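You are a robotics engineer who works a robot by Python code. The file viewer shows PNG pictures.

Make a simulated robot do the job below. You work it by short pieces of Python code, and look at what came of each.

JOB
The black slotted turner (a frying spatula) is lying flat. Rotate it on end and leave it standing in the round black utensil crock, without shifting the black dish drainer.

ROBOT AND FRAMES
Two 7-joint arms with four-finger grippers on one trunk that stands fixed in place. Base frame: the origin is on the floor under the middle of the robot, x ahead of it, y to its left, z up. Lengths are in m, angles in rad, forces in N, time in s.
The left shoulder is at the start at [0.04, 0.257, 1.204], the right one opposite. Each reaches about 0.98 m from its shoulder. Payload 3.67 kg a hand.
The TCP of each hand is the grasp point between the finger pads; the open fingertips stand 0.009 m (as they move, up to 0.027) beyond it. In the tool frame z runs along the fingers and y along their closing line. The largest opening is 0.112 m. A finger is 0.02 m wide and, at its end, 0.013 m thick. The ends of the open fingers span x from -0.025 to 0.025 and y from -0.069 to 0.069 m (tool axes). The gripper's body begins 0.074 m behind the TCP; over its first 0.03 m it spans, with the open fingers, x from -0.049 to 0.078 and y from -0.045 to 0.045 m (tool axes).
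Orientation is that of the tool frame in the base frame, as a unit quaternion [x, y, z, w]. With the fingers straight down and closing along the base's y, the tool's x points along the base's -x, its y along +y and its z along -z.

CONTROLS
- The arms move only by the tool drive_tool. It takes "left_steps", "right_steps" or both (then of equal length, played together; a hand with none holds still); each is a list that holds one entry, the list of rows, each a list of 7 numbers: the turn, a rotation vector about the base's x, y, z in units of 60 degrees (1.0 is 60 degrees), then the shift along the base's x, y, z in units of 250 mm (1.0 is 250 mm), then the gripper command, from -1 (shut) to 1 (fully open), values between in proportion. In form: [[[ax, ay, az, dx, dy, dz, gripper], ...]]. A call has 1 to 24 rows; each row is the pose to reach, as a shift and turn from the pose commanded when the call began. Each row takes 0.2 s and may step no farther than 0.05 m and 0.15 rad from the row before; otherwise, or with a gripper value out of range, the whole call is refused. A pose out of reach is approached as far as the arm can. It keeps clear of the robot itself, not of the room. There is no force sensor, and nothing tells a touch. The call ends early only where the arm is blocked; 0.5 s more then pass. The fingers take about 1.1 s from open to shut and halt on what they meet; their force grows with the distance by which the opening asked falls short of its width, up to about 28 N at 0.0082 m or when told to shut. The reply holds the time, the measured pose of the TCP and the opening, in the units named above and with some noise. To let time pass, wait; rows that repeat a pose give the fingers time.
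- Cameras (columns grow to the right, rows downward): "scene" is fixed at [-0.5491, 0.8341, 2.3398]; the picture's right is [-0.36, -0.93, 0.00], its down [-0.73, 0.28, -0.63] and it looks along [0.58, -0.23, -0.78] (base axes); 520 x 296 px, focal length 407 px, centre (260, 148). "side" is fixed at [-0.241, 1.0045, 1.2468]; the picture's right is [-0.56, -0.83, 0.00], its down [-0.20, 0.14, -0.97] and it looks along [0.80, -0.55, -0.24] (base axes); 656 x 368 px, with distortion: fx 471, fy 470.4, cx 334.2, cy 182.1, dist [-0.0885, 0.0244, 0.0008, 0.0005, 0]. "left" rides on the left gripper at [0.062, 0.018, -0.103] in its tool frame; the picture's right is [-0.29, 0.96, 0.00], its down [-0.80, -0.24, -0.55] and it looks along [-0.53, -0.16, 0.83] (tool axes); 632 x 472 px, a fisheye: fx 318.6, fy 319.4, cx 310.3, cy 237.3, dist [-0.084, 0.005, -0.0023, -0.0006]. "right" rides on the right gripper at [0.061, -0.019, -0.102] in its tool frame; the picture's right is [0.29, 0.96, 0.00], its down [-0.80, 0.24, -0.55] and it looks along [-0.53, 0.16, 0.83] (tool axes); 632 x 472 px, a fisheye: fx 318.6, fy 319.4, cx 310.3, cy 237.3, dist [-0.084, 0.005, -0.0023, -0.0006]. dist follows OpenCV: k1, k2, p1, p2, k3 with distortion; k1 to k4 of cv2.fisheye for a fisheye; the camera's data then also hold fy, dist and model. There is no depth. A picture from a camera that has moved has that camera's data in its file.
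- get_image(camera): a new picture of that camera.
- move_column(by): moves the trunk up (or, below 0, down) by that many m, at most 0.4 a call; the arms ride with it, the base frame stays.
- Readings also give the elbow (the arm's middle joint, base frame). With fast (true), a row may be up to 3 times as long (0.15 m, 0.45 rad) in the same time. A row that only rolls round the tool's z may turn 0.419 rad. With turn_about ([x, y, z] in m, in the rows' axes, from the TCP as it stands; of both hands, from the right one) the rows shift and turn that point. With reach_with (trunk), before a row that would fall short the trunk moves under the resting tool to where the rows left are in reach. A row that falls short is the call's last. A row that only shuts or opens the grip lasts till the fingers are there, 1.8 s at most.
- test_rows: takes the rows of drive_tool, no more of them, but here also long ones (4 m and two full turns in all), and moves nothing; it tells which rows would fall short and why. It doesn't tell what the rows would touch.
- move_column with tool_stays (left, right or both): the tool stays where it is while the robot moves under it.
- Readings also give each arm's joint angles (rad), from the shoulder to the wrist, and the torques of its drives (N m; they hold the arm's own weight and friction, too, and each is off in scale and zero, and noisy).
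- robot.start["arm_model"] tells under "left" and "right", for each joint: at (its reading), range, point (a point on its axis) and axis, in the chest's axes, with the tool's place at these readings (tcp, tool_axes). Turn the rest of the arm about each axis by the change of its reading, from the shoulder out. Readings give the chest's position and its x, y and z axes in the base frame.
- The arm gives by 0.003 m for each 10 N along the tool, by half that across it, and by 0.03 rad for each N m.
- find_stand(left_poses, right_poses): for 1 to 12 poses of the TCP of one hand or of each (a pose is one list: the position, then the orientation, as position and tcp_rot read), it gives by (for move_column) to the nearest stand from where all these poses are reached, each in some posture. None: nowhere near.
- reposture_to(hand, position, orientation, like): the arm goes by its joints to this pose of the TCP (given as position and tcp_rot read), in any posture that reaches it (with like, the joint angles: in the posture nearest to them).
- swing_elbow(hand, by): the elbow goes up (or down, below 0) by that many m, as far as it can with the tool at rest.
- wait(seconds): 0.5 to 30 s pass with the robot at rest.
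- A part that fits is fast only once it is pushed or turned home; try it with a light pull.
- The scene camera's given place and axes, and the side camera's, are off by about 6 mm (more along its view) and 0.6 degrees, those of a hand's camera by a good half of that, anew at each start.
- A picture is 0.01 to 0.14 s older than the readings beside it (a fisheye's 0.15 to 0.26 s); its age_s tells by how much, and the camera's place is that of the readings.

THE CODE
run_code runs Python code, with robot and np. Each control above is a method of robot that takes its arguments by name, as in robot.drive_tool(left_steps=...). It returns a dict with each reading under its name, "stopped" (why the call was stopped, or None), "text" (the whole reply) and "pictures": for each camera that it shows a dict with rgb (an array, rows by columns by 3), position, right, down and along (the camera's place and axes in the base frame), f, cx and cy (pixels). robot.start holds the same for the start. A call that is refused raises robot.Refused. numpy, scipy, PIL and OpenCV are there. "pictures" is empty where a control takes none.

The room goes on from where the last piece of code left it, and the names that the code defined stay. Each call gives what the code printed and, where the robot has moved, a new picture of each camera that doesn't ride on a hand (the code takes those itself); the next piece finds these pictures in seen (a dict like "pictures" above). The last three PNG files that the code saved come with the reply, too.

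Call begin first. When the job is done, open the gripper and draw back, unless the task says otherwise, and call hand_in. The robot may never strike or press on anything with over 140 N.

Request:
begin()

```text
The code runs in /workdir/runs/start0.
clock: 0.0
left_position: [0.4081, 0.5735, 1.154]
left_tcp_rot: [0.0, 1.0, -0.001, -0.001]
left_opening: 0.1119
left_joint angles: [0.634, 1.857, -0.384, 1.831, 1.866, -1.763, 0.147]
left_joint torques: [6.52, 13.33, 13.85, -4.32, 0.03, -0.06, 0.04]
left_elbow: [0.0114, 0.5961, 1.292]
right_position: [0.507, 0.0238, 1.1778]
right_tcp_rot: [0.0, 1.0, -0.001, -0.001]
right_opening: 0.1121
right_joint angles: [1.744, 0.318, -1.3, 1.587, -1.396, 1.887, -1.824]
right_joint torques: [23.88, 1.12, 11.81, -0.17, -0.15, 0.04, 0.17]
right_elbow: [0.3767, -0.3377, 1.2698]
trunk travel left (down, up): [-0.325, 0.189]
chest position: [0.0036, 0.0032, 1.2029]
chest axes: [[1.0, 0.0002, -0.0038], [-0.0002, 1.0, -0.0023], [0.0038, 0.0023, 1.0]]
at 0 s; pictures: scene, side
```

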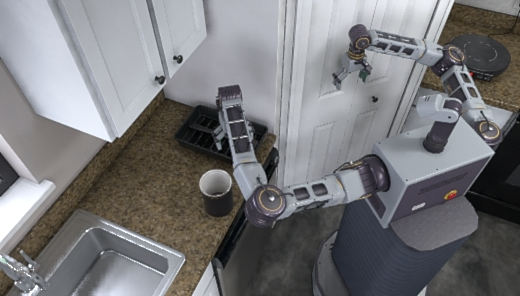

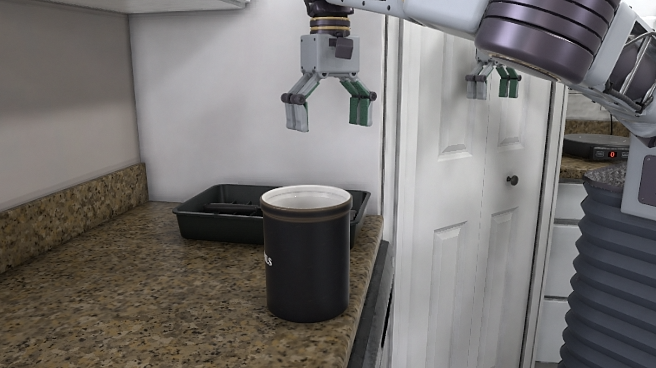

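```python
from PIL import Image
import cv2, json
def save(p,name,scale=1,crop=None):
    im=Image.fromarray(p['rgb'] if isinstance(p,dict) else p)
    if crop: im=im.crop(crop)
    if scale!=1: im=im.resize((int(im.width*scale),int(im.height*scale)),Image.LANCZOS)
    im.save(name)
print({k:(v if k!='pictures' else list(v)) for k,v in robot.start.items()})
r=robot.get_image(camera='left')
print(r.keys())
L=r['pictures']['left']
print({k:v for k,v in L.items() if k!='rgb'})
save(L,'left.png',2)
save(robot.start['pictures']['scene'],'scene.png',5,(140,70,320,230))
save(robot.start['pictures']['side'],'side.png',4,(150,150,400,330))
```

```text
{'stopped': None, 'text': 'clock: 0.0\nleft_position: [0.4081, 0.5735, 1.154]\nleft_tcp_rot: [0.0, 1.0, -0.001, -0.001]\nleft_opening: 0.1119\nleft_joint angles: [0.634, 1.857, -0.384, 1.831, 1.866, -1.763, 0.147]\nleft_joint torques: [6.52, 13.33, 13.85, -4.32, 0.03, -0.06, 0.04]\nleft_elbow: [0.0114, 0.5961, 1.292]\nright_position: [0.507, 0.0238, 1.1778]\nright_tcp_rot: [0.0, 1.0, -0.001, -0.001]\nright_opening: 0.1121\nright_joint angles: [1.744, 0.318, -1.3, 1.587, -1.396, 1.887, -1.824]\nright_joint torques: [23.88, 1.12, 11.81, -0.17, -0.15, 0.04, 0.17]\nright_elbow: [0.3767, -0.3377, 1.2698]\ntrunk travel left (down, up): [-0.325, 0.189]\nchest position: [0.0036, 0.0032, 1.2029]\nchest axes: [[1.0, 0.0002, -0.0038], [-0.0002, 1.0, -0.0023], [0.0038, 0.0023, 1.0]]', 'clock': 0.0, 'left_position': [0.4081, 0.5735, 1.154], 'left_tcp_rot': [0.0, 1.0, -0.001, -0.001], 'left_opening': 0.1119, 'left_joint angles': [0.634, 1.857, -0.384, 1.831, 1.866, -1.763, 0.147], 'left_joint torques': [6.52, 13.33, 13.85, -4.32, 0.03, -0.06, 0.04], 'left_elbow': [0.0114, 0.5961, 1.292], 'right_position': [0.507, 0.0238, 1.1778], 'right_tcp_rot':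 [0.0, 1.0, -0.001, -0.001], 'right_opening': 0.1121, 'right_joint angles': [1.744, 0.318, -1.3, 1.587, -1.396, 1.887, -1.824], 'right_joint torques': [23.88, 1.12, 11.81, -0.17, -0.15, 0.04, 0.17], 'right_elbow': [0.3767, -0.3377, 1.2698], 'trunk travel left (down, up)': [-0.325, 0.189], 'chest position': [0.0036, 0.0032, 1.2029], 'chest axes': [[1.0, 0.0002, -0.0038], [-0.0002, 1.0, -0.0023], [0.0038, 0.0023, 1.0]], 'pictures': ['scene', 'right', 'left', 'side'], 'arm_model': {'left': {'at': [0.63425, 1.8572, -0.38362, 1.83068, 1.86576, -1.76278, 0.14731], 'range': [[-1.15192, 2.96706], [-0.40143, 2.56563], [-2.56563, 2.56563], [0.03491, 2.51327], [-2.86234, 2.86234], [-2.00713, 2.00713], [-3.00197, 3.00197]], 'point': [[0.0354, 0.1784, 0.0015], [0.0354, 0.2538, 0.0016], [0.0176, 0.3549, 0.0258], [0.0072, 0.5942, 0.0907], [0.1339, 0.6065, 0.1252], [0.3974, 0.5672, 0.1786], [0.3977, 0.5674, 0.1236]], 'axis': [[0.0, -1.0, -0.0023], [0.8033, -0.0013, 0.5956], [0.1683, -0.9587, -0.2292], [0.2293, 0.2642, -0.9368], [-0.9698, 0.1447, -0.1965], [-0.1467, -0.9892, -0.0045], [-0.0064, -0.0036, 1.0]], 'slides': [False, False, False, False, False, False, False], 'tcp': [0.3988, 0.568, -0.0429], 'tool_axes': [[-1.0, -0.0001, -0.0064], [-0.0001, 1.0, 0.0036], [0.0064, 0.0036, -1.0]]}, 'right': {'at': [1.74289, 0.31765, -1.30062, 1.58581, -1.39626, 1.88618, -1.82335], 'range': [[-1.15192, 2.96706], [-0.40143, 2.56563], [-2.56563, 2.56563], [0.03491, 2.51327], [-2.86234, 2.86234], [-2.00713, 2.00713], [-3.00197, 3.00197]], 'point': [[0.0354, -0.1838, 0.0006], [0.0354, -0.2593, 0.0005], [0.134, -0.2922, 0.0179], [0.3722, -0.3396, 0.0689], [0.4327, -0.2317, 0.1147], [0.4967, 0.0181, 0.2003], [0.4971, 0.0183, 0.1453]], 'axis': [[0.0, -1.0, -0.0023], [0.175, 0.0022, -0.9846], [0.9353, -0.3127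, 0.1656], [-0.2507, -0.2556, 0.9337], [0.2356, 0.9194, 0.315], [-0.9682, 0.25, -0.0056], [0.0067, 0.0036, -1.0]], 'slides': [False, False, False, False, False, False, False], 'tcp': [0.4982, 0.0189, -0.0212], 'tool_axes': [[-1.0, 0.0001, -0.0067], [0.0001, 1.0, 0.0036], [0.0067, 0.0036, -1.0]]}}}
dict_keys(['stopped', 'text', 'taken', 'pictures'])
{'position': array([0.346 , 0.5915, 1.2553]), 'right': array([2.891e-01, 9.573e-01, 3.000e-04]), 'down': array([ 0.7965, -0.2408,  0.5546]), 'along': array([ 0.531 , -0.16  , -0.8321]), 'f': 318.6, 'cx': 310.3, 'cy': 237.3, 'fy': 319.4, 'dist': array([-0.084 ,  0.005 , -0.0023, -0.0006]), 'model': 'fisheye', 'age_s': 0.212}
at 0 s; pictures: left.png, scene.png, side.png
```

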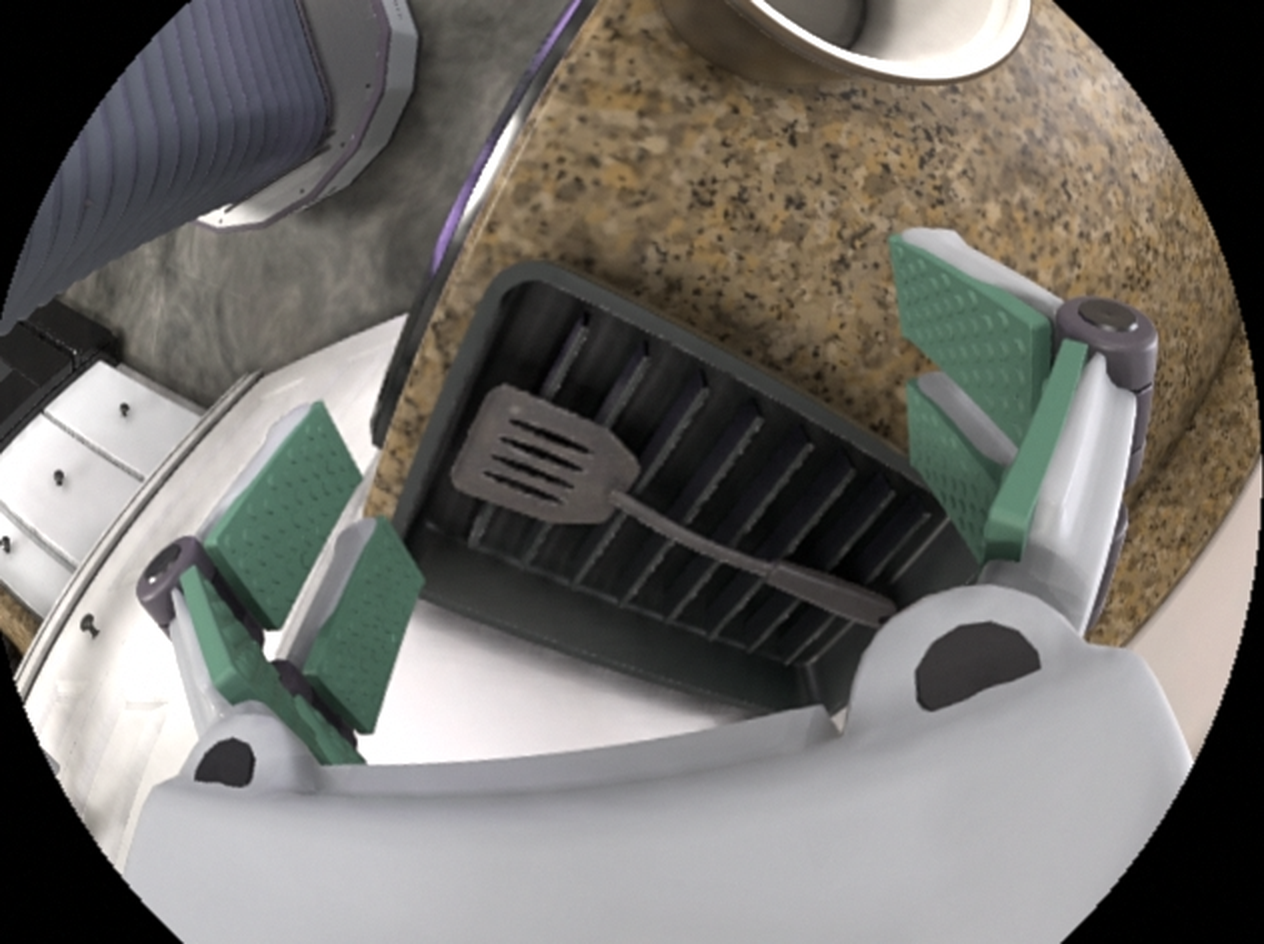

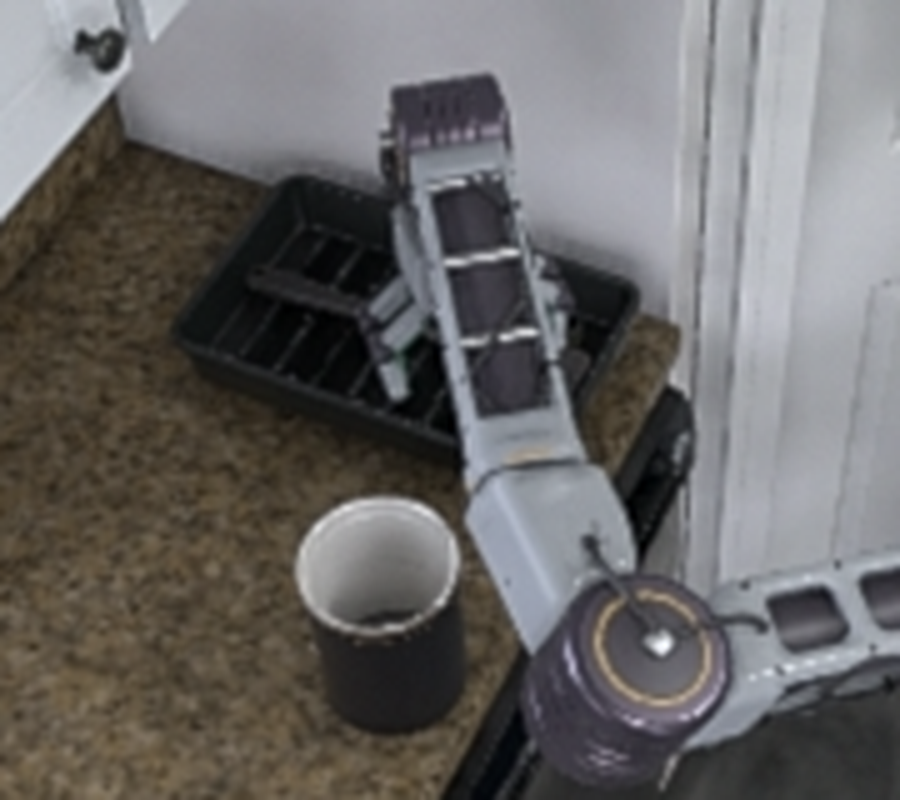

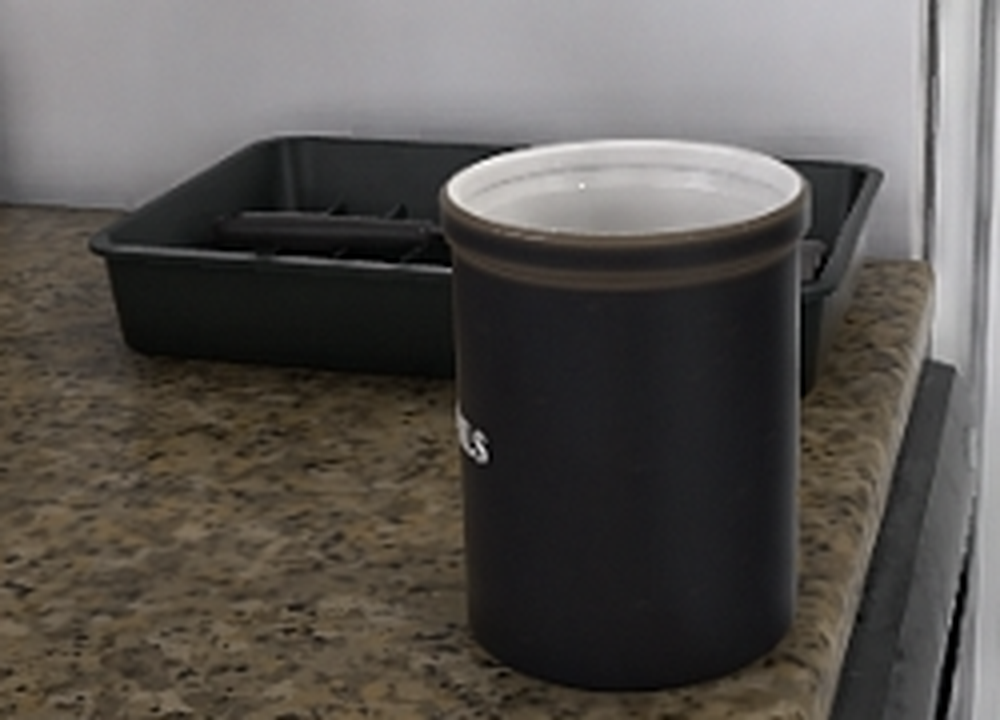

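```python
from scipy.spatial.transform import Rotation as Rot
from scipy.optimize import least_squares
np.set_printoptions(precision=4,suppress=True)
def camR(p): return np.array([p['right'],p['down'],p['along']]).T
def K(p): return np.array([[p['f'],0,p['cx']],[0,p.get('fy',p['f']),p['cy']],[0,0,1.]])
def ray(p,uv):
    pt=np.array(uv,float).reshape(1,1,2)
    if p.get('model')=='fisheye':
        x=(uv[0]-p['cx'])/p['f']; y=(uv[1]-p['cy'])/p['fy']; td=np.hypot(x,y); k=p['dist']; t=td
        for i in range(30):
            f=t*(1+k[0]*t**2+k[1]*t**4+k[2]*t**6+k[3]*t**8)-td
            df=1+3*k[0]*t**2+5*k[1]*t**4+7*k[2]*t**6+9*k[3]*t**8
            t-=f/df
        d=np.array([np.sin(t)*x/td,np.sin(t)*y/td,np.cos(t)])
    else:
        dist=np.array(p['dist'],float) if p.get('dist') is not None else np.zeros(5)
        xy=cv2.undistortPoints(pt,K(p),dist).ravel(); d=np.array([xy[0],xy[1],1.])
    d=camR(p)@d
    return np.array(p['position'],float),d/np.linalg.norm(d)
def proj(p,X):
    X=np.atleast_2d(np.array(X,float)); c=(X-np.array(p['position']))@np.linalg.inv(camR(p)).T
    if p.get('model')=='fisheye':
        r=np.hypot(c[:,0],c[:,1]); t=np.arctan2(r,c[:,2]); k=p['dist']
        td=t*(1+k[0]*t**2+k[1]*t**4+k[2]*t**6+k[3]*t**8)
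        return np.stack([p['cx']+p['f']*td*c[:,0]/r,p['cy']+p['fy']*td*c[:,1]/r],1)
    dist=np.array(p['dist'],float) if p.get('dist') is not None else np.zeros(5)
    return cv2.projectPoints(c,np.zeros(3),np.zeros(3),K(p),dist)[0].reshape(-1,2)
def tri(*obs):
    A=np.zeros((3,3));b=np.zeros(3);rs=[]
    for p,uv in obs:
        o,d=ray(p,uv);M=np.eye(3)-np.outer(d,d);A+=M;b+=M@o;rs.append((o,M))
    X=np.linalg.solve(A,b)
    return X,[round(float(np.linalg.norm(M@(X-o))),4) for o,M in rs]
def onz(p,uv,z):
    o,d=ray(p,uv);return o+d*(z-o[2])/d[2]
S0=robot.start['pictures']['scene'];D0=robot.start['pictures']['side'];L0=L
print({k:v for k,v in S0.items() if k!='rgb'});print({k:v for k,v in D0.items() if k!='rgb'})
sc=lambda x,y:(140+x/5-0.4,70+y/5-0.4)
sd=lambda x,y:(150+x/4-0.375,150+y/4-0.375)
lf=lambda x,y:(x/2-.25,y/2-.25)
print('crock top',tri((S0,sc(378,565)),(D0,sd(625,190))))
print('handle end',tri((S0,sc(250,278)),(D0,sd(218,228)),(L0,lf(893,610))))
print('drainer corner',tri((S0,sc(174,333)),(D0,sd(92,246))))
print('drainer corner back',tri((S0,sc(293,178)),(D0,sd(275,138))))
print('drainer corner',tri((S0,sc(638,288)),(D0,sd(880,170))))
print('counter corner',tri((S0,sc(678,328)),(D0,sd(930,264))))
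print('counter back corner',tri((S0,sc(128,140)),(D0,(149,201))))
save(robot.start['pictures']['right'],'right.png',1.5)
save(S0,'scene.png',2.5);save(D0,'side.png',2)
```

```text
{'position': array([-0.5491,  0.8341,  2.3398]), 'right': array([-0.364 , -0.9314,  0.    ]), 'down': array([-0.7261,  0.2837, -0.6263]), 'along': array([ 0.5833, -0.2279, -0.7796]), 'f': 406.6, 'cx': 260.0, 'cy': 148.0, 'age_s': 0.053}
{'position': array([-0.241 ,  1.0045,  1.2468]), 'right': array([-0.5627, -0.8267,  0.    ]), 'down': array([-0.2013,  0.137 , -0.9699]), 'along': array([ 0.8018, -0.5457, -0.2435]), 'f': 471.0, 'cx': 334.2, 'cy': 182.1, 'fy': 470.4, 'dist': array([-0.0885,  0.0244,  0.0008,  0.0005,  0.    ]), 'model': 'radial', 'age_s': 0.066}
crock top (array([0.3101, 0.6787, 1.0648]), [0.0008, 0.0008])
handle end (array([0.7257, 0.6886, 0.949 ]), [0.0104, 0.0027, 0.0083])
drainer corner (array([0.6877, 0.7647, 0.959 ]), [0.0036, 0.0036])
drainer corner back (array([0.8322, 0.6125, 0.963 ]), [0.003, 0.003])
drainer corner (array([0.5775, 0.3545, 0.963 ]), [0.0047, 0.0047])
counter corner (array([0.5707, 0.3182, 0.9007]), [0.0026, 0.0026])
counter back corner (array([1.0092, 0.7429, 0.8985]), [0.0033, 0.0033])
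at 0 s; pictures: right.png, scene.png, side.png
```

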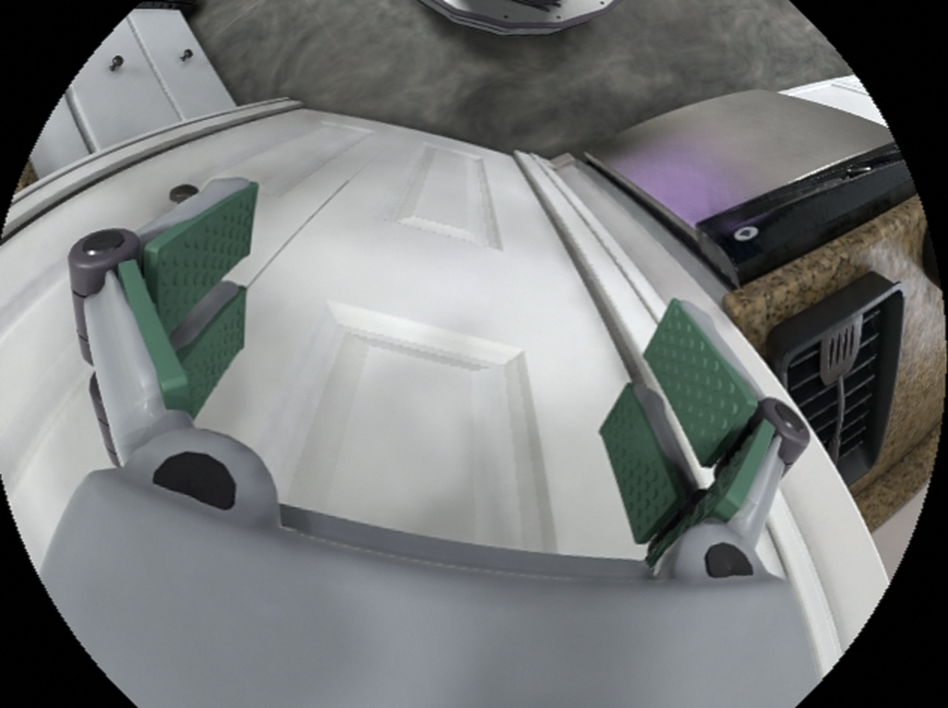

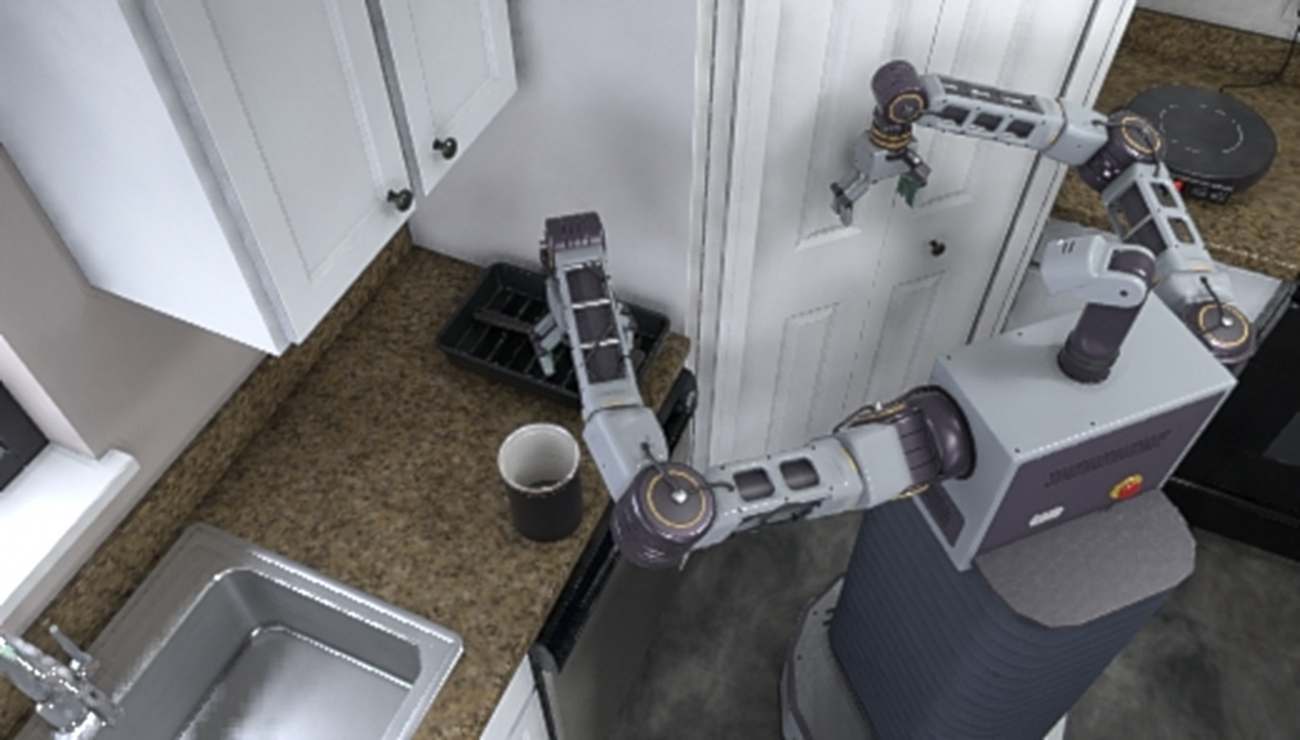

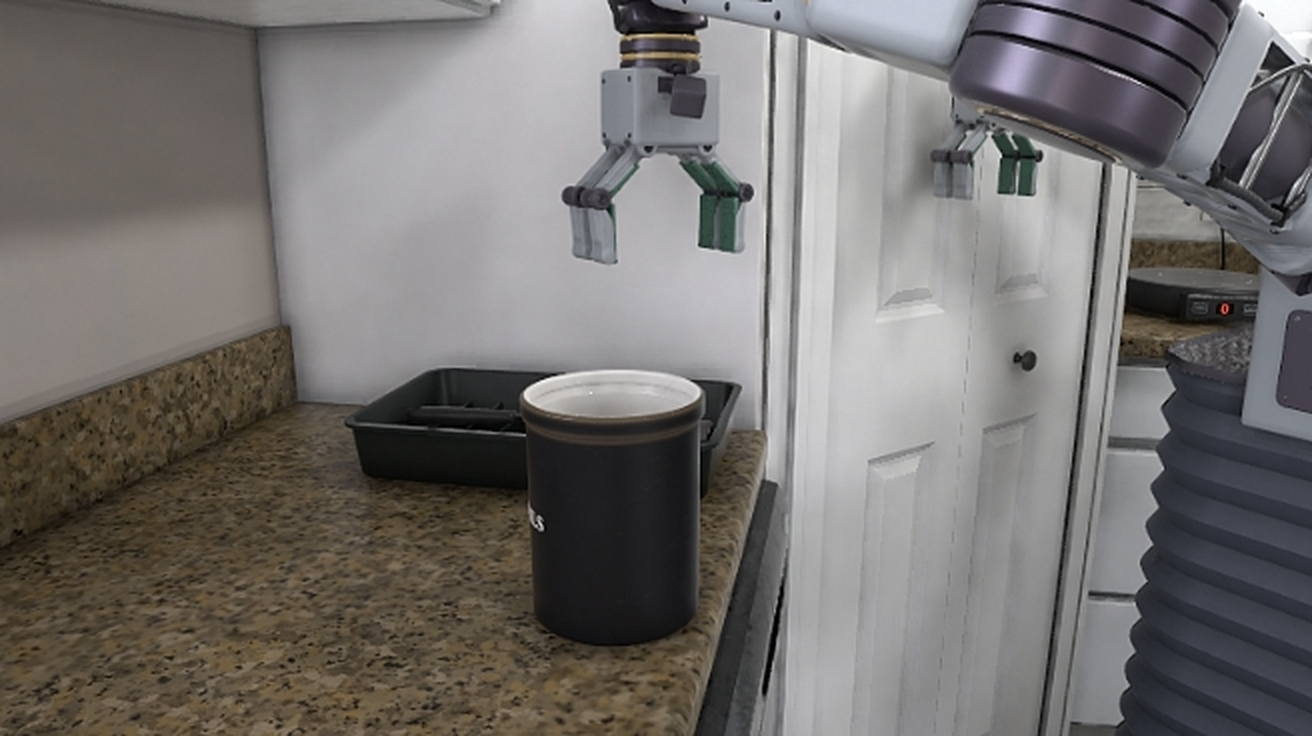

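```python
s25=lambda x,y:(x/2.5-.3,y/2.5-.3)
d2=lambda x,y:(x/2-.25,y/2-.25)
O=np.array([0.5707,0.3182,0]);a=np.radians(44.1);U=np.array([np.cos(a),np.sin(a),0]);V=np.array([-np.sin(a),np.cos(a),0]);Z=np.array([0,0,1.])
def uv(X): X=np.array(X)-O; return np.array([X@U,X@V,X[2]])
def W(u,v,z): return O+u*U+v*V+z*Z
X,e=tri((S0,s25(515,90)),(D0,d2(497,4)));print('cab corner',X,uv(X),e)
for nm,pt in [('c1',(515,90)),('c2',(425,197)),('c3',(297,345)),('c4',(277,355))]:
    print(nm,uv(onz(S0,s25(*pt),X[2])))
print('crock',uv([0.3101,0.6787,1.0648]))
for nm,pt in [('blade tip a',(495,388)),('blade tip b',(452,480)),('neck',(615,497)),('handle start',(772,572)),('handle end',(893,610))]:
    print(nm,onz(L0,lf(*pt),0.945),uv(onz(L0,lf(*pt),0.945)))
last=dict(robot.start)
cmd={'p':np.array(last['left_position']),'R':Rot.from_quat(last['left_tcp_rot']),'g':1.0}
def rows_to(p,R,g=None,step=0.03,ang=0.1,about=None,p0=None,R0=None):
    p0=cmd['p'] if p0 is None else p0; R0=cmd['R'] if R0 is None else R0
    g=cmd['g'] if g is None else g
    dp=np.array(p)-p0; rv=(R*R0.inv()).as_rotvec()
    n=int(max(1,np.ceil(np.linalg.norm(dp)/step),np.ceil(np.linalg.norm(rv)/ang)))
    return [(p0+dp*(i/n),Rot.from_rotvec(rv*i/n)*R0,g) for i in range(1,n+1)]
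def enc(poses):
    return [[[*map(float,(R*cmd['R'].inv()).as_rotvec()/np.radians(60)),*map(float,(p-cmd['p'])/0.25),float(g)] for p,R,g in poses]]
def show(r):
    print('t',r['clock'],'p',r['left_position'],'uv',uv(r['left_position']),'open',r['left_opening'],'stopped',r['stopped'])
    print('  err p',np.array(r['left_position'])-cmd['p'],'rot',(Rot.from_quat(r['left_tcp_rot'])*cmd['R'].inv()).as_rotvec(),'q',r['left_joint angles'],'elbow',r['left_elbow'],'tau',r['left_joint torques'])
def play(poses,quiet=False):
    global last
    for i in range(0,len(poses),20):
        ch=poses[i:i+20]
        r=robot.drive_tool(left_steps=enc(ch)); last=r
        cmd['p'],cmd['R'],cmd['g']=ch[-1]
        if r['stopped'] or np.linalg.norm(np.array(r['left_position'])-cmd['p'])>0.012:
            print('!!',r['text']); show(r); raise RuntimeError('stopped')
    if not quiet: show(r)
    return r
def move(p=None,R=None,g=None,**k):
    return play(rows_to(cmd['p'] if p is None else p,cmd['R'] if R is None else R,g,**k))
def test(poses):
    r=robot.test_rows(left_steps=enc(poses)); print(r['text']); return r
def frame(x,z):
    z=np.array(z,float);z/=np.linalg.norm(z);x=np.array(x,float);x-=z*(x@z);x/=np.linalg.norm(x)
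    return Rot.from_matrix(np.array([x,np.cross(z,x),z]).T)
def pic(c):
    return robot.get_image(camera=c)['pictures'][c]
Rd=frame(-U,-Z)
test(rows_to(W(0.15,0.17,1.13),Rd))
```

```text
cab corner [0.7634 0.5486 1.384 ] [0.2987 0.0313 1.384 ] [0.0013, 0.0013]
c1 [0.2974 0.0312 1.384 ]
c2 [0.2906 0.2992 1.384 ]
c3 [0.287  0.5954 1.384 ]
c4 [0.2994 0.6187 1.384 ]
crock [0.0637 0.4402 1.0648]
blade tip a [0.4692 0.4822 0.945 ] [0.0412 0.1884 0.945 ]
blade tip b [0.5178 0.4327 0.945 ] [0.0416 0.119  0.945 ]
neck [0.558  0.5238 0.945 ] [0.134  0.1565 0.945 ]
handle start [0.6487 0.6068 0.945 ] [0.2569 0.153  0.945 ]
handle end [0.7235 0.696  0.945 ] [0.3726 0.165  0.945 ]
every row is in reach
at 0 s; pictures: scene, side
```

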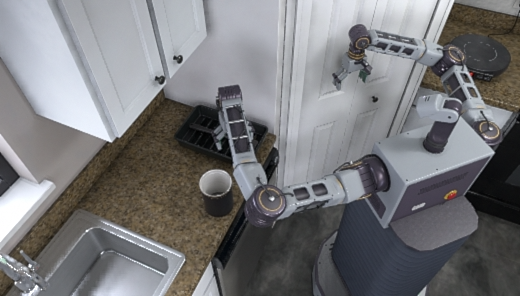

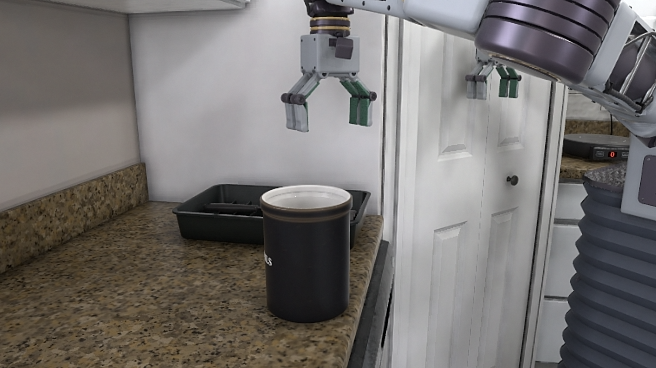

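```python
move(W(0.10,0.22,1.12),Rd)
robot.wait(seconds=0.5)
L1=pic('left');save(L1,'l1.png',2)
move(W(0.20,0.16,1.06),Rd)
robot.wait(seconds=0.5)
L2=pic('left');save(L2,'l2.png',2)
```

```text
t 2.8 p [0.4873, 0.5448, 1.1214] uv [0.0978 0.2208 1.1214] open 0.1119 stopped None
  err p [-0.0021 -0.001   0.0014] rot [ 0.0071 -0.0015 -0.0009] q [-0.079, 1.95, 0.138, 1.707, 1.943, -1.566, 0.946] elbow [0.0824, 0.5836, 1.3352] tau [9.89, 15.58, 13.93, -5.98, 0.12, -0.05, -0.04]
t 4.9 p [0.6003, 0.5713, 1.0607] uv [0.1974 0.1612 1.0607] open 0.1119 stopped None
  err p [-0.0027 -0.001   0.0007] rot [-0.0008  0.0019 -0.0009] q [-0.693, 2.19, 0.403, 1.281, 2.135, -1.367, 0.754] elbow [0.2011, 0.5341, 1.3504] tau [15.92, 11.24, 11.44, -7.6, -0.02, 0.01, 0.13]
at 5 s; pictures: scene, side, l1.png, l2.png
```

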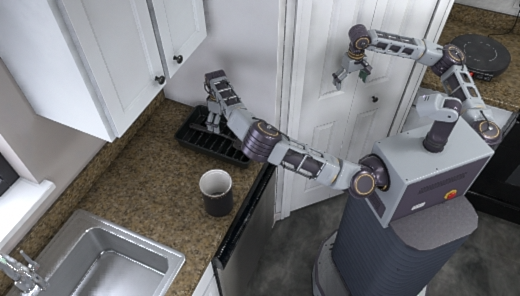

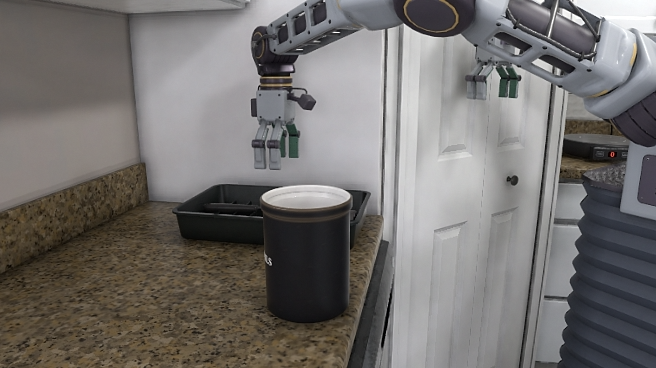

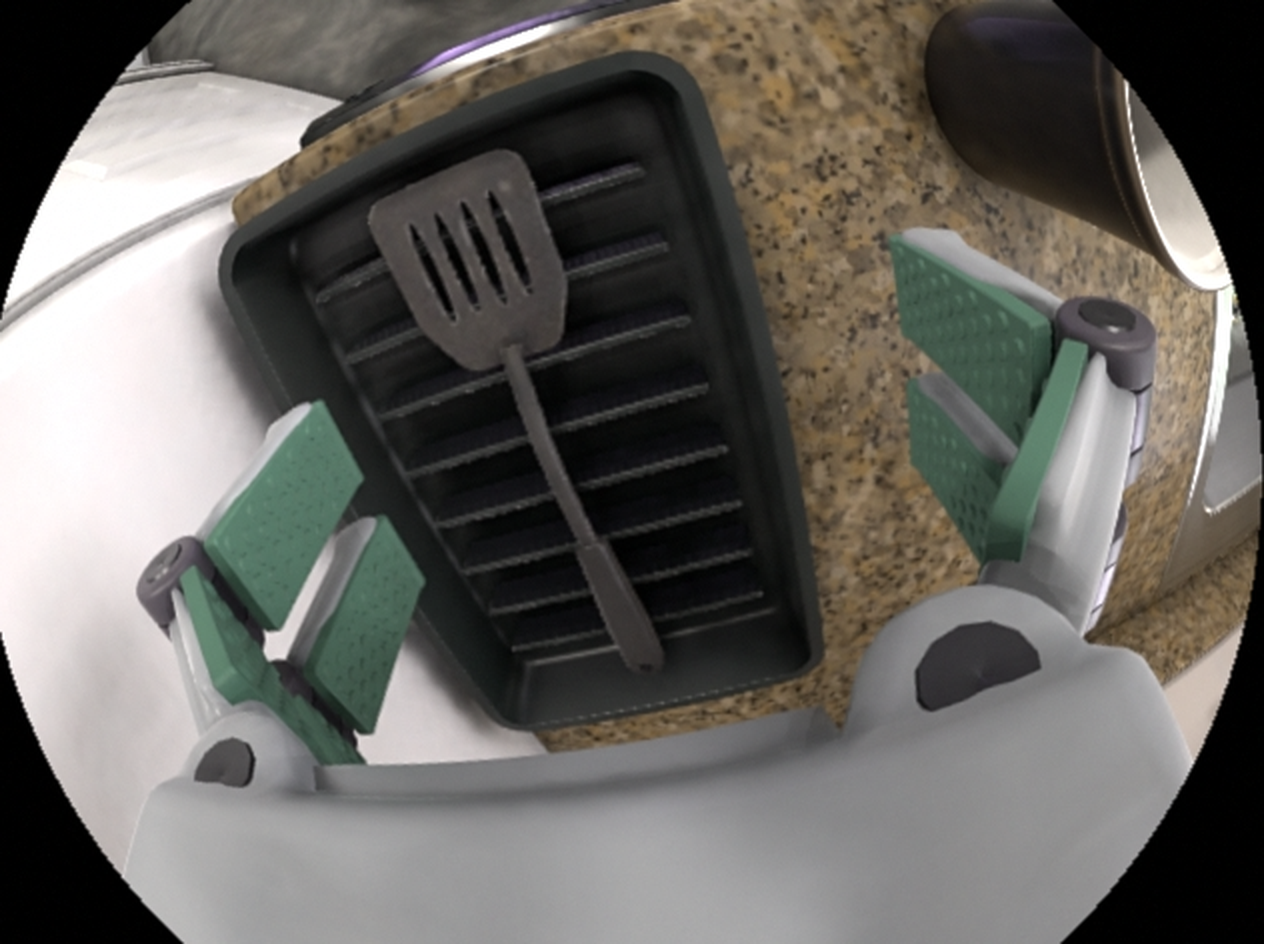

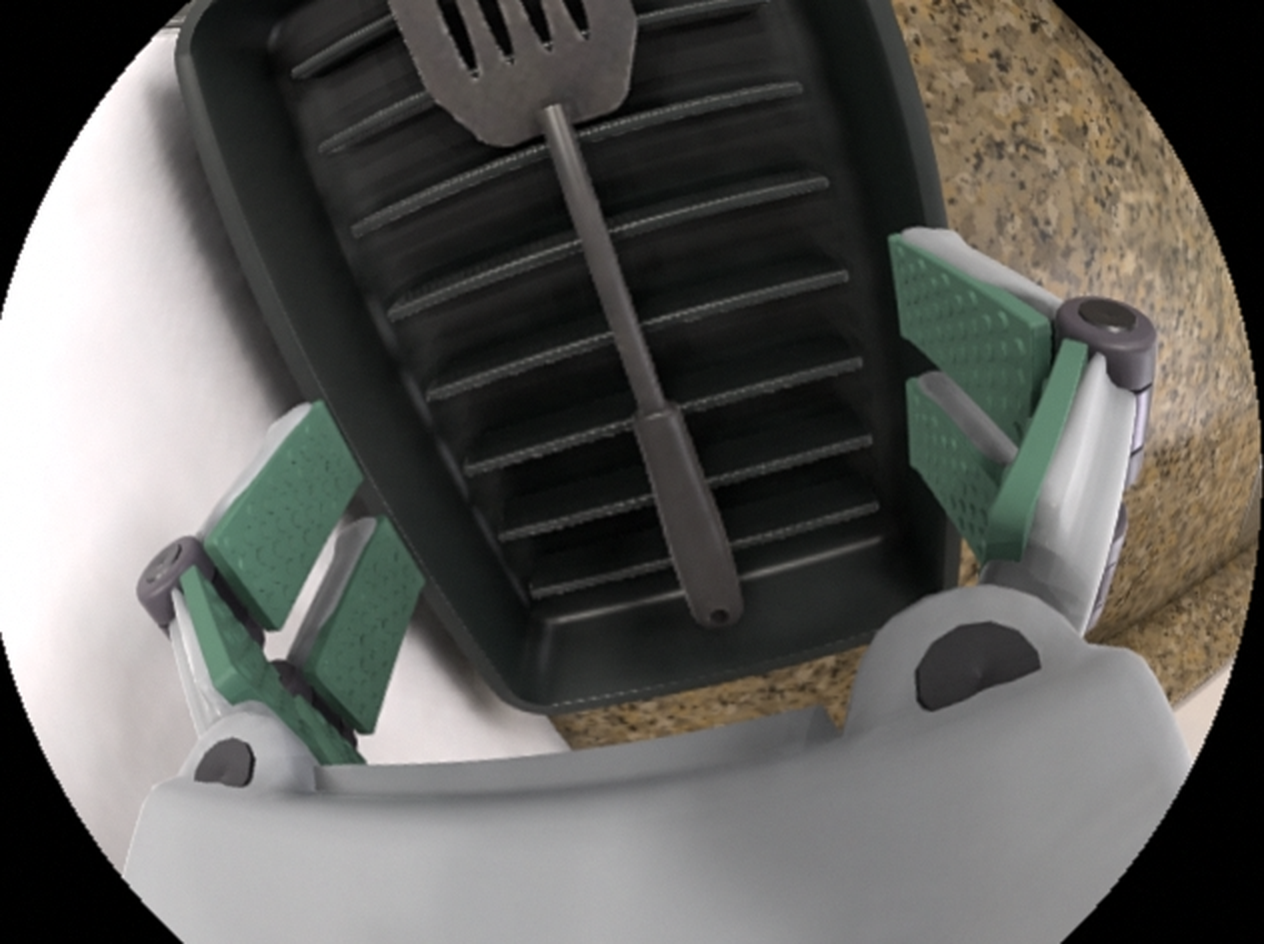

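```python
R3=Rot.from_rotvec(-U*np.radians(25))*Rd   # fingers point toward the wall, hand leans to +v
print(R3.as_matrix()[:,2]@V)
move(W(0.19,0.245,1.03),R3)
robot.wait(seconds=0.5)
L3=pic('left');save(L3,'l3.png',2)
move(W(0.16,0.16,1.04),Rd)
robot.wait(seconds=0.5)
L4=pic('left');save(L4,'l4.png',2)
```

```text
-0.42261826174069955
t 7.5 p [0.5329, 0.625, 1.0305] uv [0.1864 0.2466 1.0305] open 0.1119 stopped None
  err p [-0.0037 -0.0014  0.0005] rot [-0.0031  0.0007 -0.0036] q [-0.271, 1.569, 0.346, 1.445, 1.913, -1.381, 0.62] elbow [0.0755, 0.6081, 1.2062] tau [9.33, 19.36, 15.35, -0.12, 0.53, 0.48, 0.1]
t 10.2 p [0.5707, 0.5434, 1.0423] uv [0.1567 0.1617 1.0423] open 0.1119 stopped None
  err p [-0.0036 -0.001   0.0023] rot [-0.0008  0.0019  0.0036] q [-0.602, 2.122, 0.36, 1.468, 2.058, -1.33, 0.871] elbow [0.1725, 0.5487, 1.3472] tau [14.94, 11.64, 12.28, -6.66, -0.05, -0.1, 0.13]
at 11 s; pictures: scene, side, l3.png, l4.png
```

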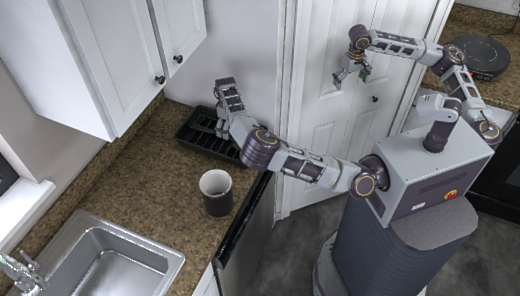

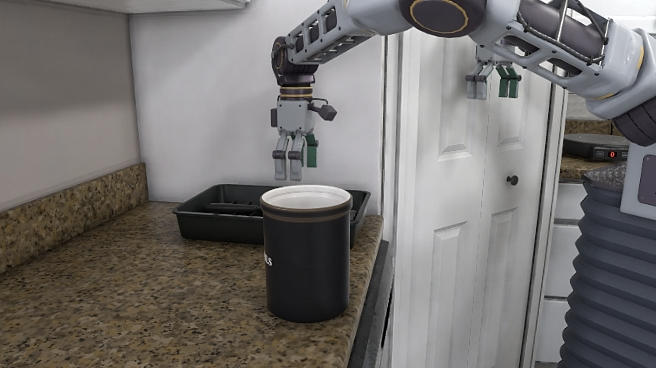

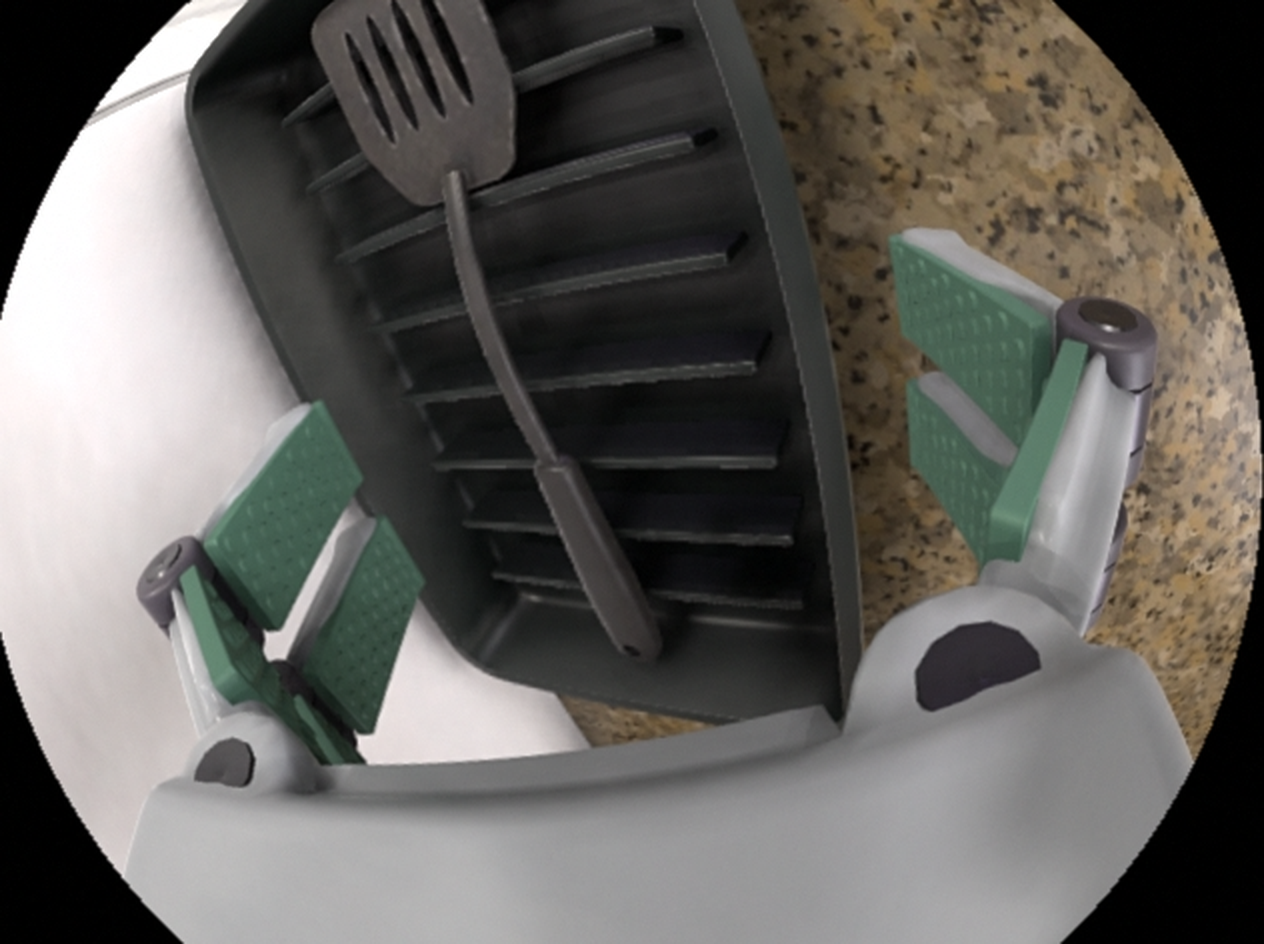

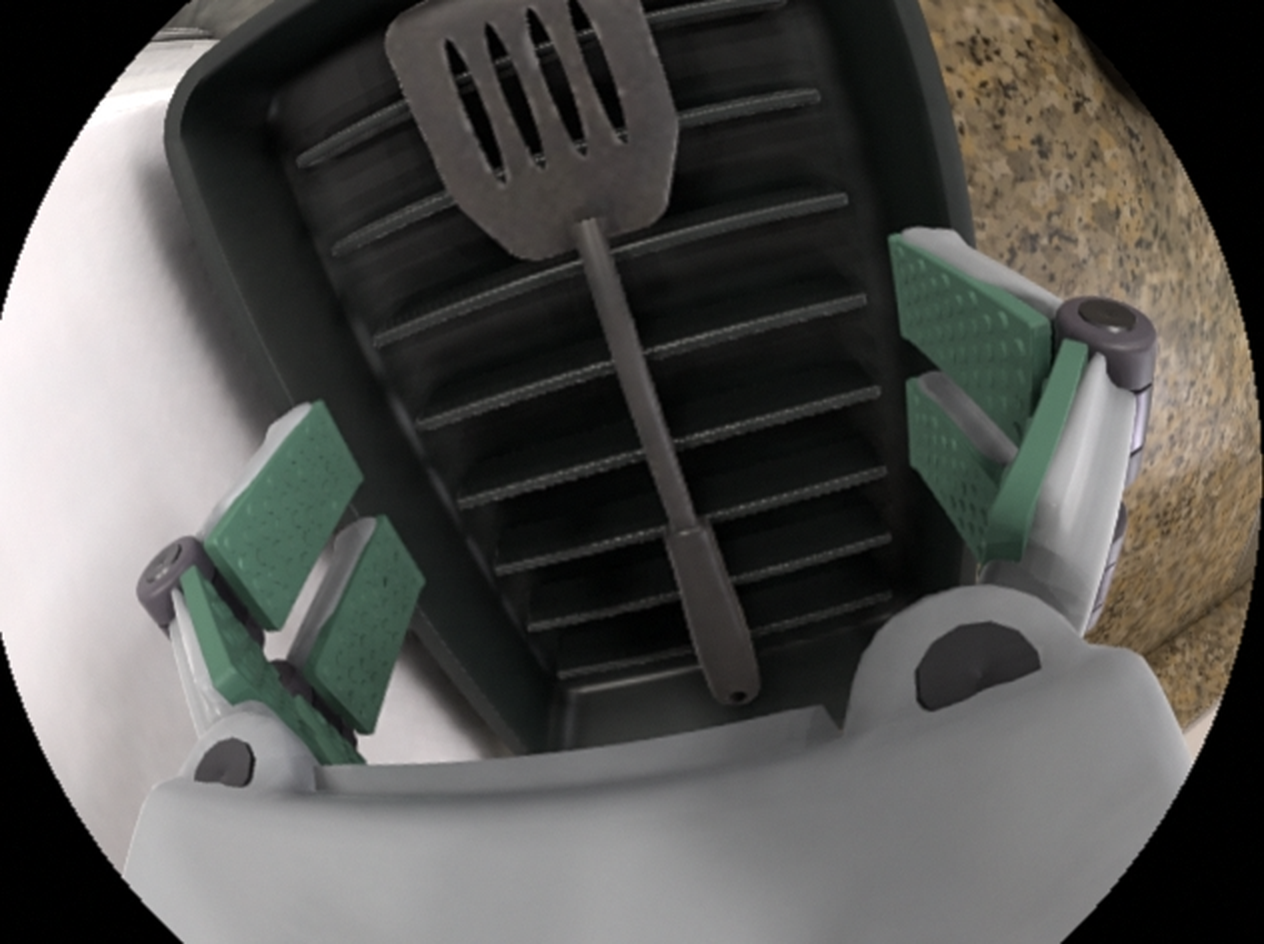

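```python
def T(name,*obs):
    X,e=tri(*[(p,lf(*q)) for p,q in obs]);print(name,uv(X),e);return X
hole=T('hole',(L1,(647,667)),(L2,(718,616)),(L3,(632,651)),(L4,(738,695)))
hs=T('handle start top',(L1,(591,545)),(L2,(657,416)),(L3,(550,468)),(L4,(688,534)),(L0,(774,574)))
ns=T('neck start',(L1,(512,347)),(L2,(553,107)),(L3,(453,173)),(L4,(585,222)),(L0,(613,496)))
T('slot1 end',(L1,(452,320)),(L2,(475,78)),(L3,(392,142)),(L4,(503,184)))
T('slot4 end',(L1,(530,292)),(L2,(586,38)),(L3,(470,104)),(L4,(624,142)))
T('slot1 start',(L1,(411,225)),(L3,(347,30)),(L4,(447,37)))
T('rib3 +v',(L1,(689,320)),(L2,(800,88)),(L3,(697,138)),(L4,(846,200)))
T('rib4 +v',(L1,(707,387)),(L2,(827,182)),(L3,(730,257)),(L4,(864,298)))
T('rib5 +v',(L1,(726,450)),(L2,(847,274)),(L3,(755,367)),(L4,(878,391)))
T('rib6 +v',(L1,(740,503)),(L2,(861,362)),(L3,(775,462)),(L4,(885,471)))
T('rib7 +v',(L1,(751,552)),(L2,(871,439)),(L3,(792,539)),(L4,(889,537)))
T('rib3 -v',(L1,(384,417)),(L2,(355,233)),(L3,(338,259)),(L4,(376,344)))
T('rib4 -v',(L1,(411,474)),(L2,(391,316)),(L3,(372,331)),(L4,(419,426)))
T('rib5 -v',(L1,(438,526)),(L2,(429,396)),(L3,(405,400)),(L4,(460,503)))
T('rib6 -v',(L1,(464,570)),(L2,(467,470)),(L3,(435,466)),(L4,(497,571)))
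# neck centreline: intersect oblique rays with vertical plane through ns-hs
n=np.cross(hs-ns,Z);n/=np.linalg.norm(n)
def onplane(p,q,X0,n):
    o,d=ray(p,q);return o+d*((X0-o)@n)/(d@n)
for q in [(455,190),(460,230),(470,275),(487,325),(508,378),(530,425),(545,455)]:
    print('neck',uv(onplane(L3,lf(*q),ns,n)))
for q in [(625,497),(660,521),(700,545),(740,562),(765,570)]:
    print('neck0',uv(onplane(L0,lf(*q),ns,n)))
for nm,p,qs,z in [('blade',L1,[(370,212),(385,195),(505,150),(522,158),(567,285),(410,310)],0.93),('neckw',L4,[(612,365),(640,357)],0.95),('handlew',L2,[(666,540),(725,525),(637,425),(682,415),(718,629)],0.95)]:
    for q in qs: print(nm,uv(onz(p,lf(*q),z)))
```

```text
hole [0.3598 0.161  0.9549] [0.002, 0.0012, 0.0011, 0.0013]
handle start top [0.2477 0.1601 0.9558] [0.0016, 0.0018, 0.0025, 0.0011, 0.0029]
neck start [0.1284 0.1591 0.9466] [0.0017, 0.0023, 0.0036, 0.0008, 0.0035]
slot1 end [0.1063 0.1368 0.9443] [0.0026, 0.0011, 0.0018, 0.0013]
slot4 end [0.1056 0.177  0.9447] [0.0024, 0.0013, 0.0016, 0.0009]
slot1 start [0.0527 0.1373 0.9485] [0.0035, 0.0026, 0.0013]
rib3 +v [0.1408 0.244  0.9404] [0.0039, 0.0012, 0.0035, 0.001]
rib4 +v [0.1783 0.2442 0.9403] [0.0039, 0.0013, 0.0027, 0.0006]
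rib5 +v [0.2155 0.2448 0.9419] [0.0034, 0.0017, 0.0024, 0.0006]
rib6 +v [0.2535 0.2452 0.941 ] [0.0026, 0.0012, 0.0019, 0.001]
rib7 +v [0.2917 0.2459 0.9401] [0.0035, 0.0011, 0.0024, 0.0011]
rib3 -v [0.1439 0.073  0.9397] [0.0021, 0.0015, 0.0025, 0.0017]
rib4 -v [0.1823 0.0719 0.9374] [0.0024, 0.0018, 0.0019, 0.0007]
rib5 -v [0.2208 0.0718 0.937 ] [0.003, 0.002, 0.0019, 0.0012]
rib6 -v [0.258  0.0728 0.9385] [0.0022, 0.0017, 0.0011, 0.0016]
neck [0.1333 0.1591 0.9437]
neck [0.1477 0.1592 0.9489]
neck [0.1641 0.1594 0.9526]
neck [0.1833 0.1595 0.9543]
neck [0.2049 0.1597 0.9548]
neck [0.2261 0.1599 0.9538]
neck [0.2408 0.16   0.9528]
neck0 [0.1393 0.1591 0.9446]
neck0 [0.1633 0.1594 0.9534]
neck0 [0.1913 0.1596 0.9601]
neck0 [0.2217 0.1599 0.96  ]
neck0 [0.2426 0.16   0.9572]
blade [0.0413 0.1101 0.93  ]
blade [0.0365 0.1208 0.93  ]
blade [0.0387 0.1837 0.93  ]
blade [0.0454 0.1898 0.93  ]
blade [0.1129 0.1896 0.93  ]
blade [0.0981 0.1098 0.93  ]
neckw [0.1766 0.1525 0.95  ]
neckw [0.1765 0.1622 0.95  ]
handlew [0.3087 0.1476 0.95  ]
handlew [0.3083 0.1742 0.95  ]
handlew [0.2504 0.1513 0.95  ]
handlew [0.2511 0.169  0.95  ]
handlew [0.3729 0.1584 0.95  ]
at 11 s; pictures: none, as the robot has not moved
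```

```python
move(W(0.12,0.20,1.15),Rd)
move(W(0.07,0.40,1.15),Rd)
robot.wait(seconds=0.5)
C1=pic('left');save(C1,'c1.png',2)
R5=Rot.from_rotvec(V*np.radians(20))*Rd
print(R5.as_matrix()[:,2]@U)
move(W(0.10,0.44,1.14),R5)
robot.wait(seconds=0.5)
C2=pic('left');save(C2,'c2.png',2)
```

```text
t 12.2 p [0.5174, 0.5435, 1.1526] uv [0.1185 0.1989 1.1526] open 0.1119 stopped None
  err p [-0.0003 -0.0018  0.0026] rot [ 0.0008 -0.0019 -0.0009] q [-0.243, 2.047, 0.279, 1.578, 2.028, -1.571, 0.904] elbow [0.1099, 0.5674, 1.3606] tau [11.41, 14.93, 13.72, -6.69, 0.13, -0.14, -0.02]
t 14.3 p [0.3406, 0.6507, 1.15] uv [0.0662 0.3989 1.15  ] open 0.1119 stopped None
  err p [-0.002  -0.0035  0.    ] rot [-0.0004 -0.0045 -0.0009] q [0.723, 2.136, -0.668, 1.792, 2.002, -1.602, 0.632] elbow [-0.0555, 0.5658, 1.3476] tau [3.22, 12.98, 13.37, -6.35, -0.02, -0.15, 0.1]
-0.3420201433256687
t 16.1 p [0.3334, 0.7017, 1.1426] uv [0.0965 0.4405 1.1426] open 0.1119 stopped None
  err p [-0.0029 -0.0021  0.0026] rot [0.0028 0.0015 0.0044] q [0.389, 1.974, -0.457, 1.384, 2.087, -1.916, 0.45] elbow [0.0185, 0.5869, 1.3303] tau [6.06, 19.12, 13.03, -4.78, 0.19, -0.6, 0.14]
at 17 s; pictures: scene, side, c1.png, c2.png
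```

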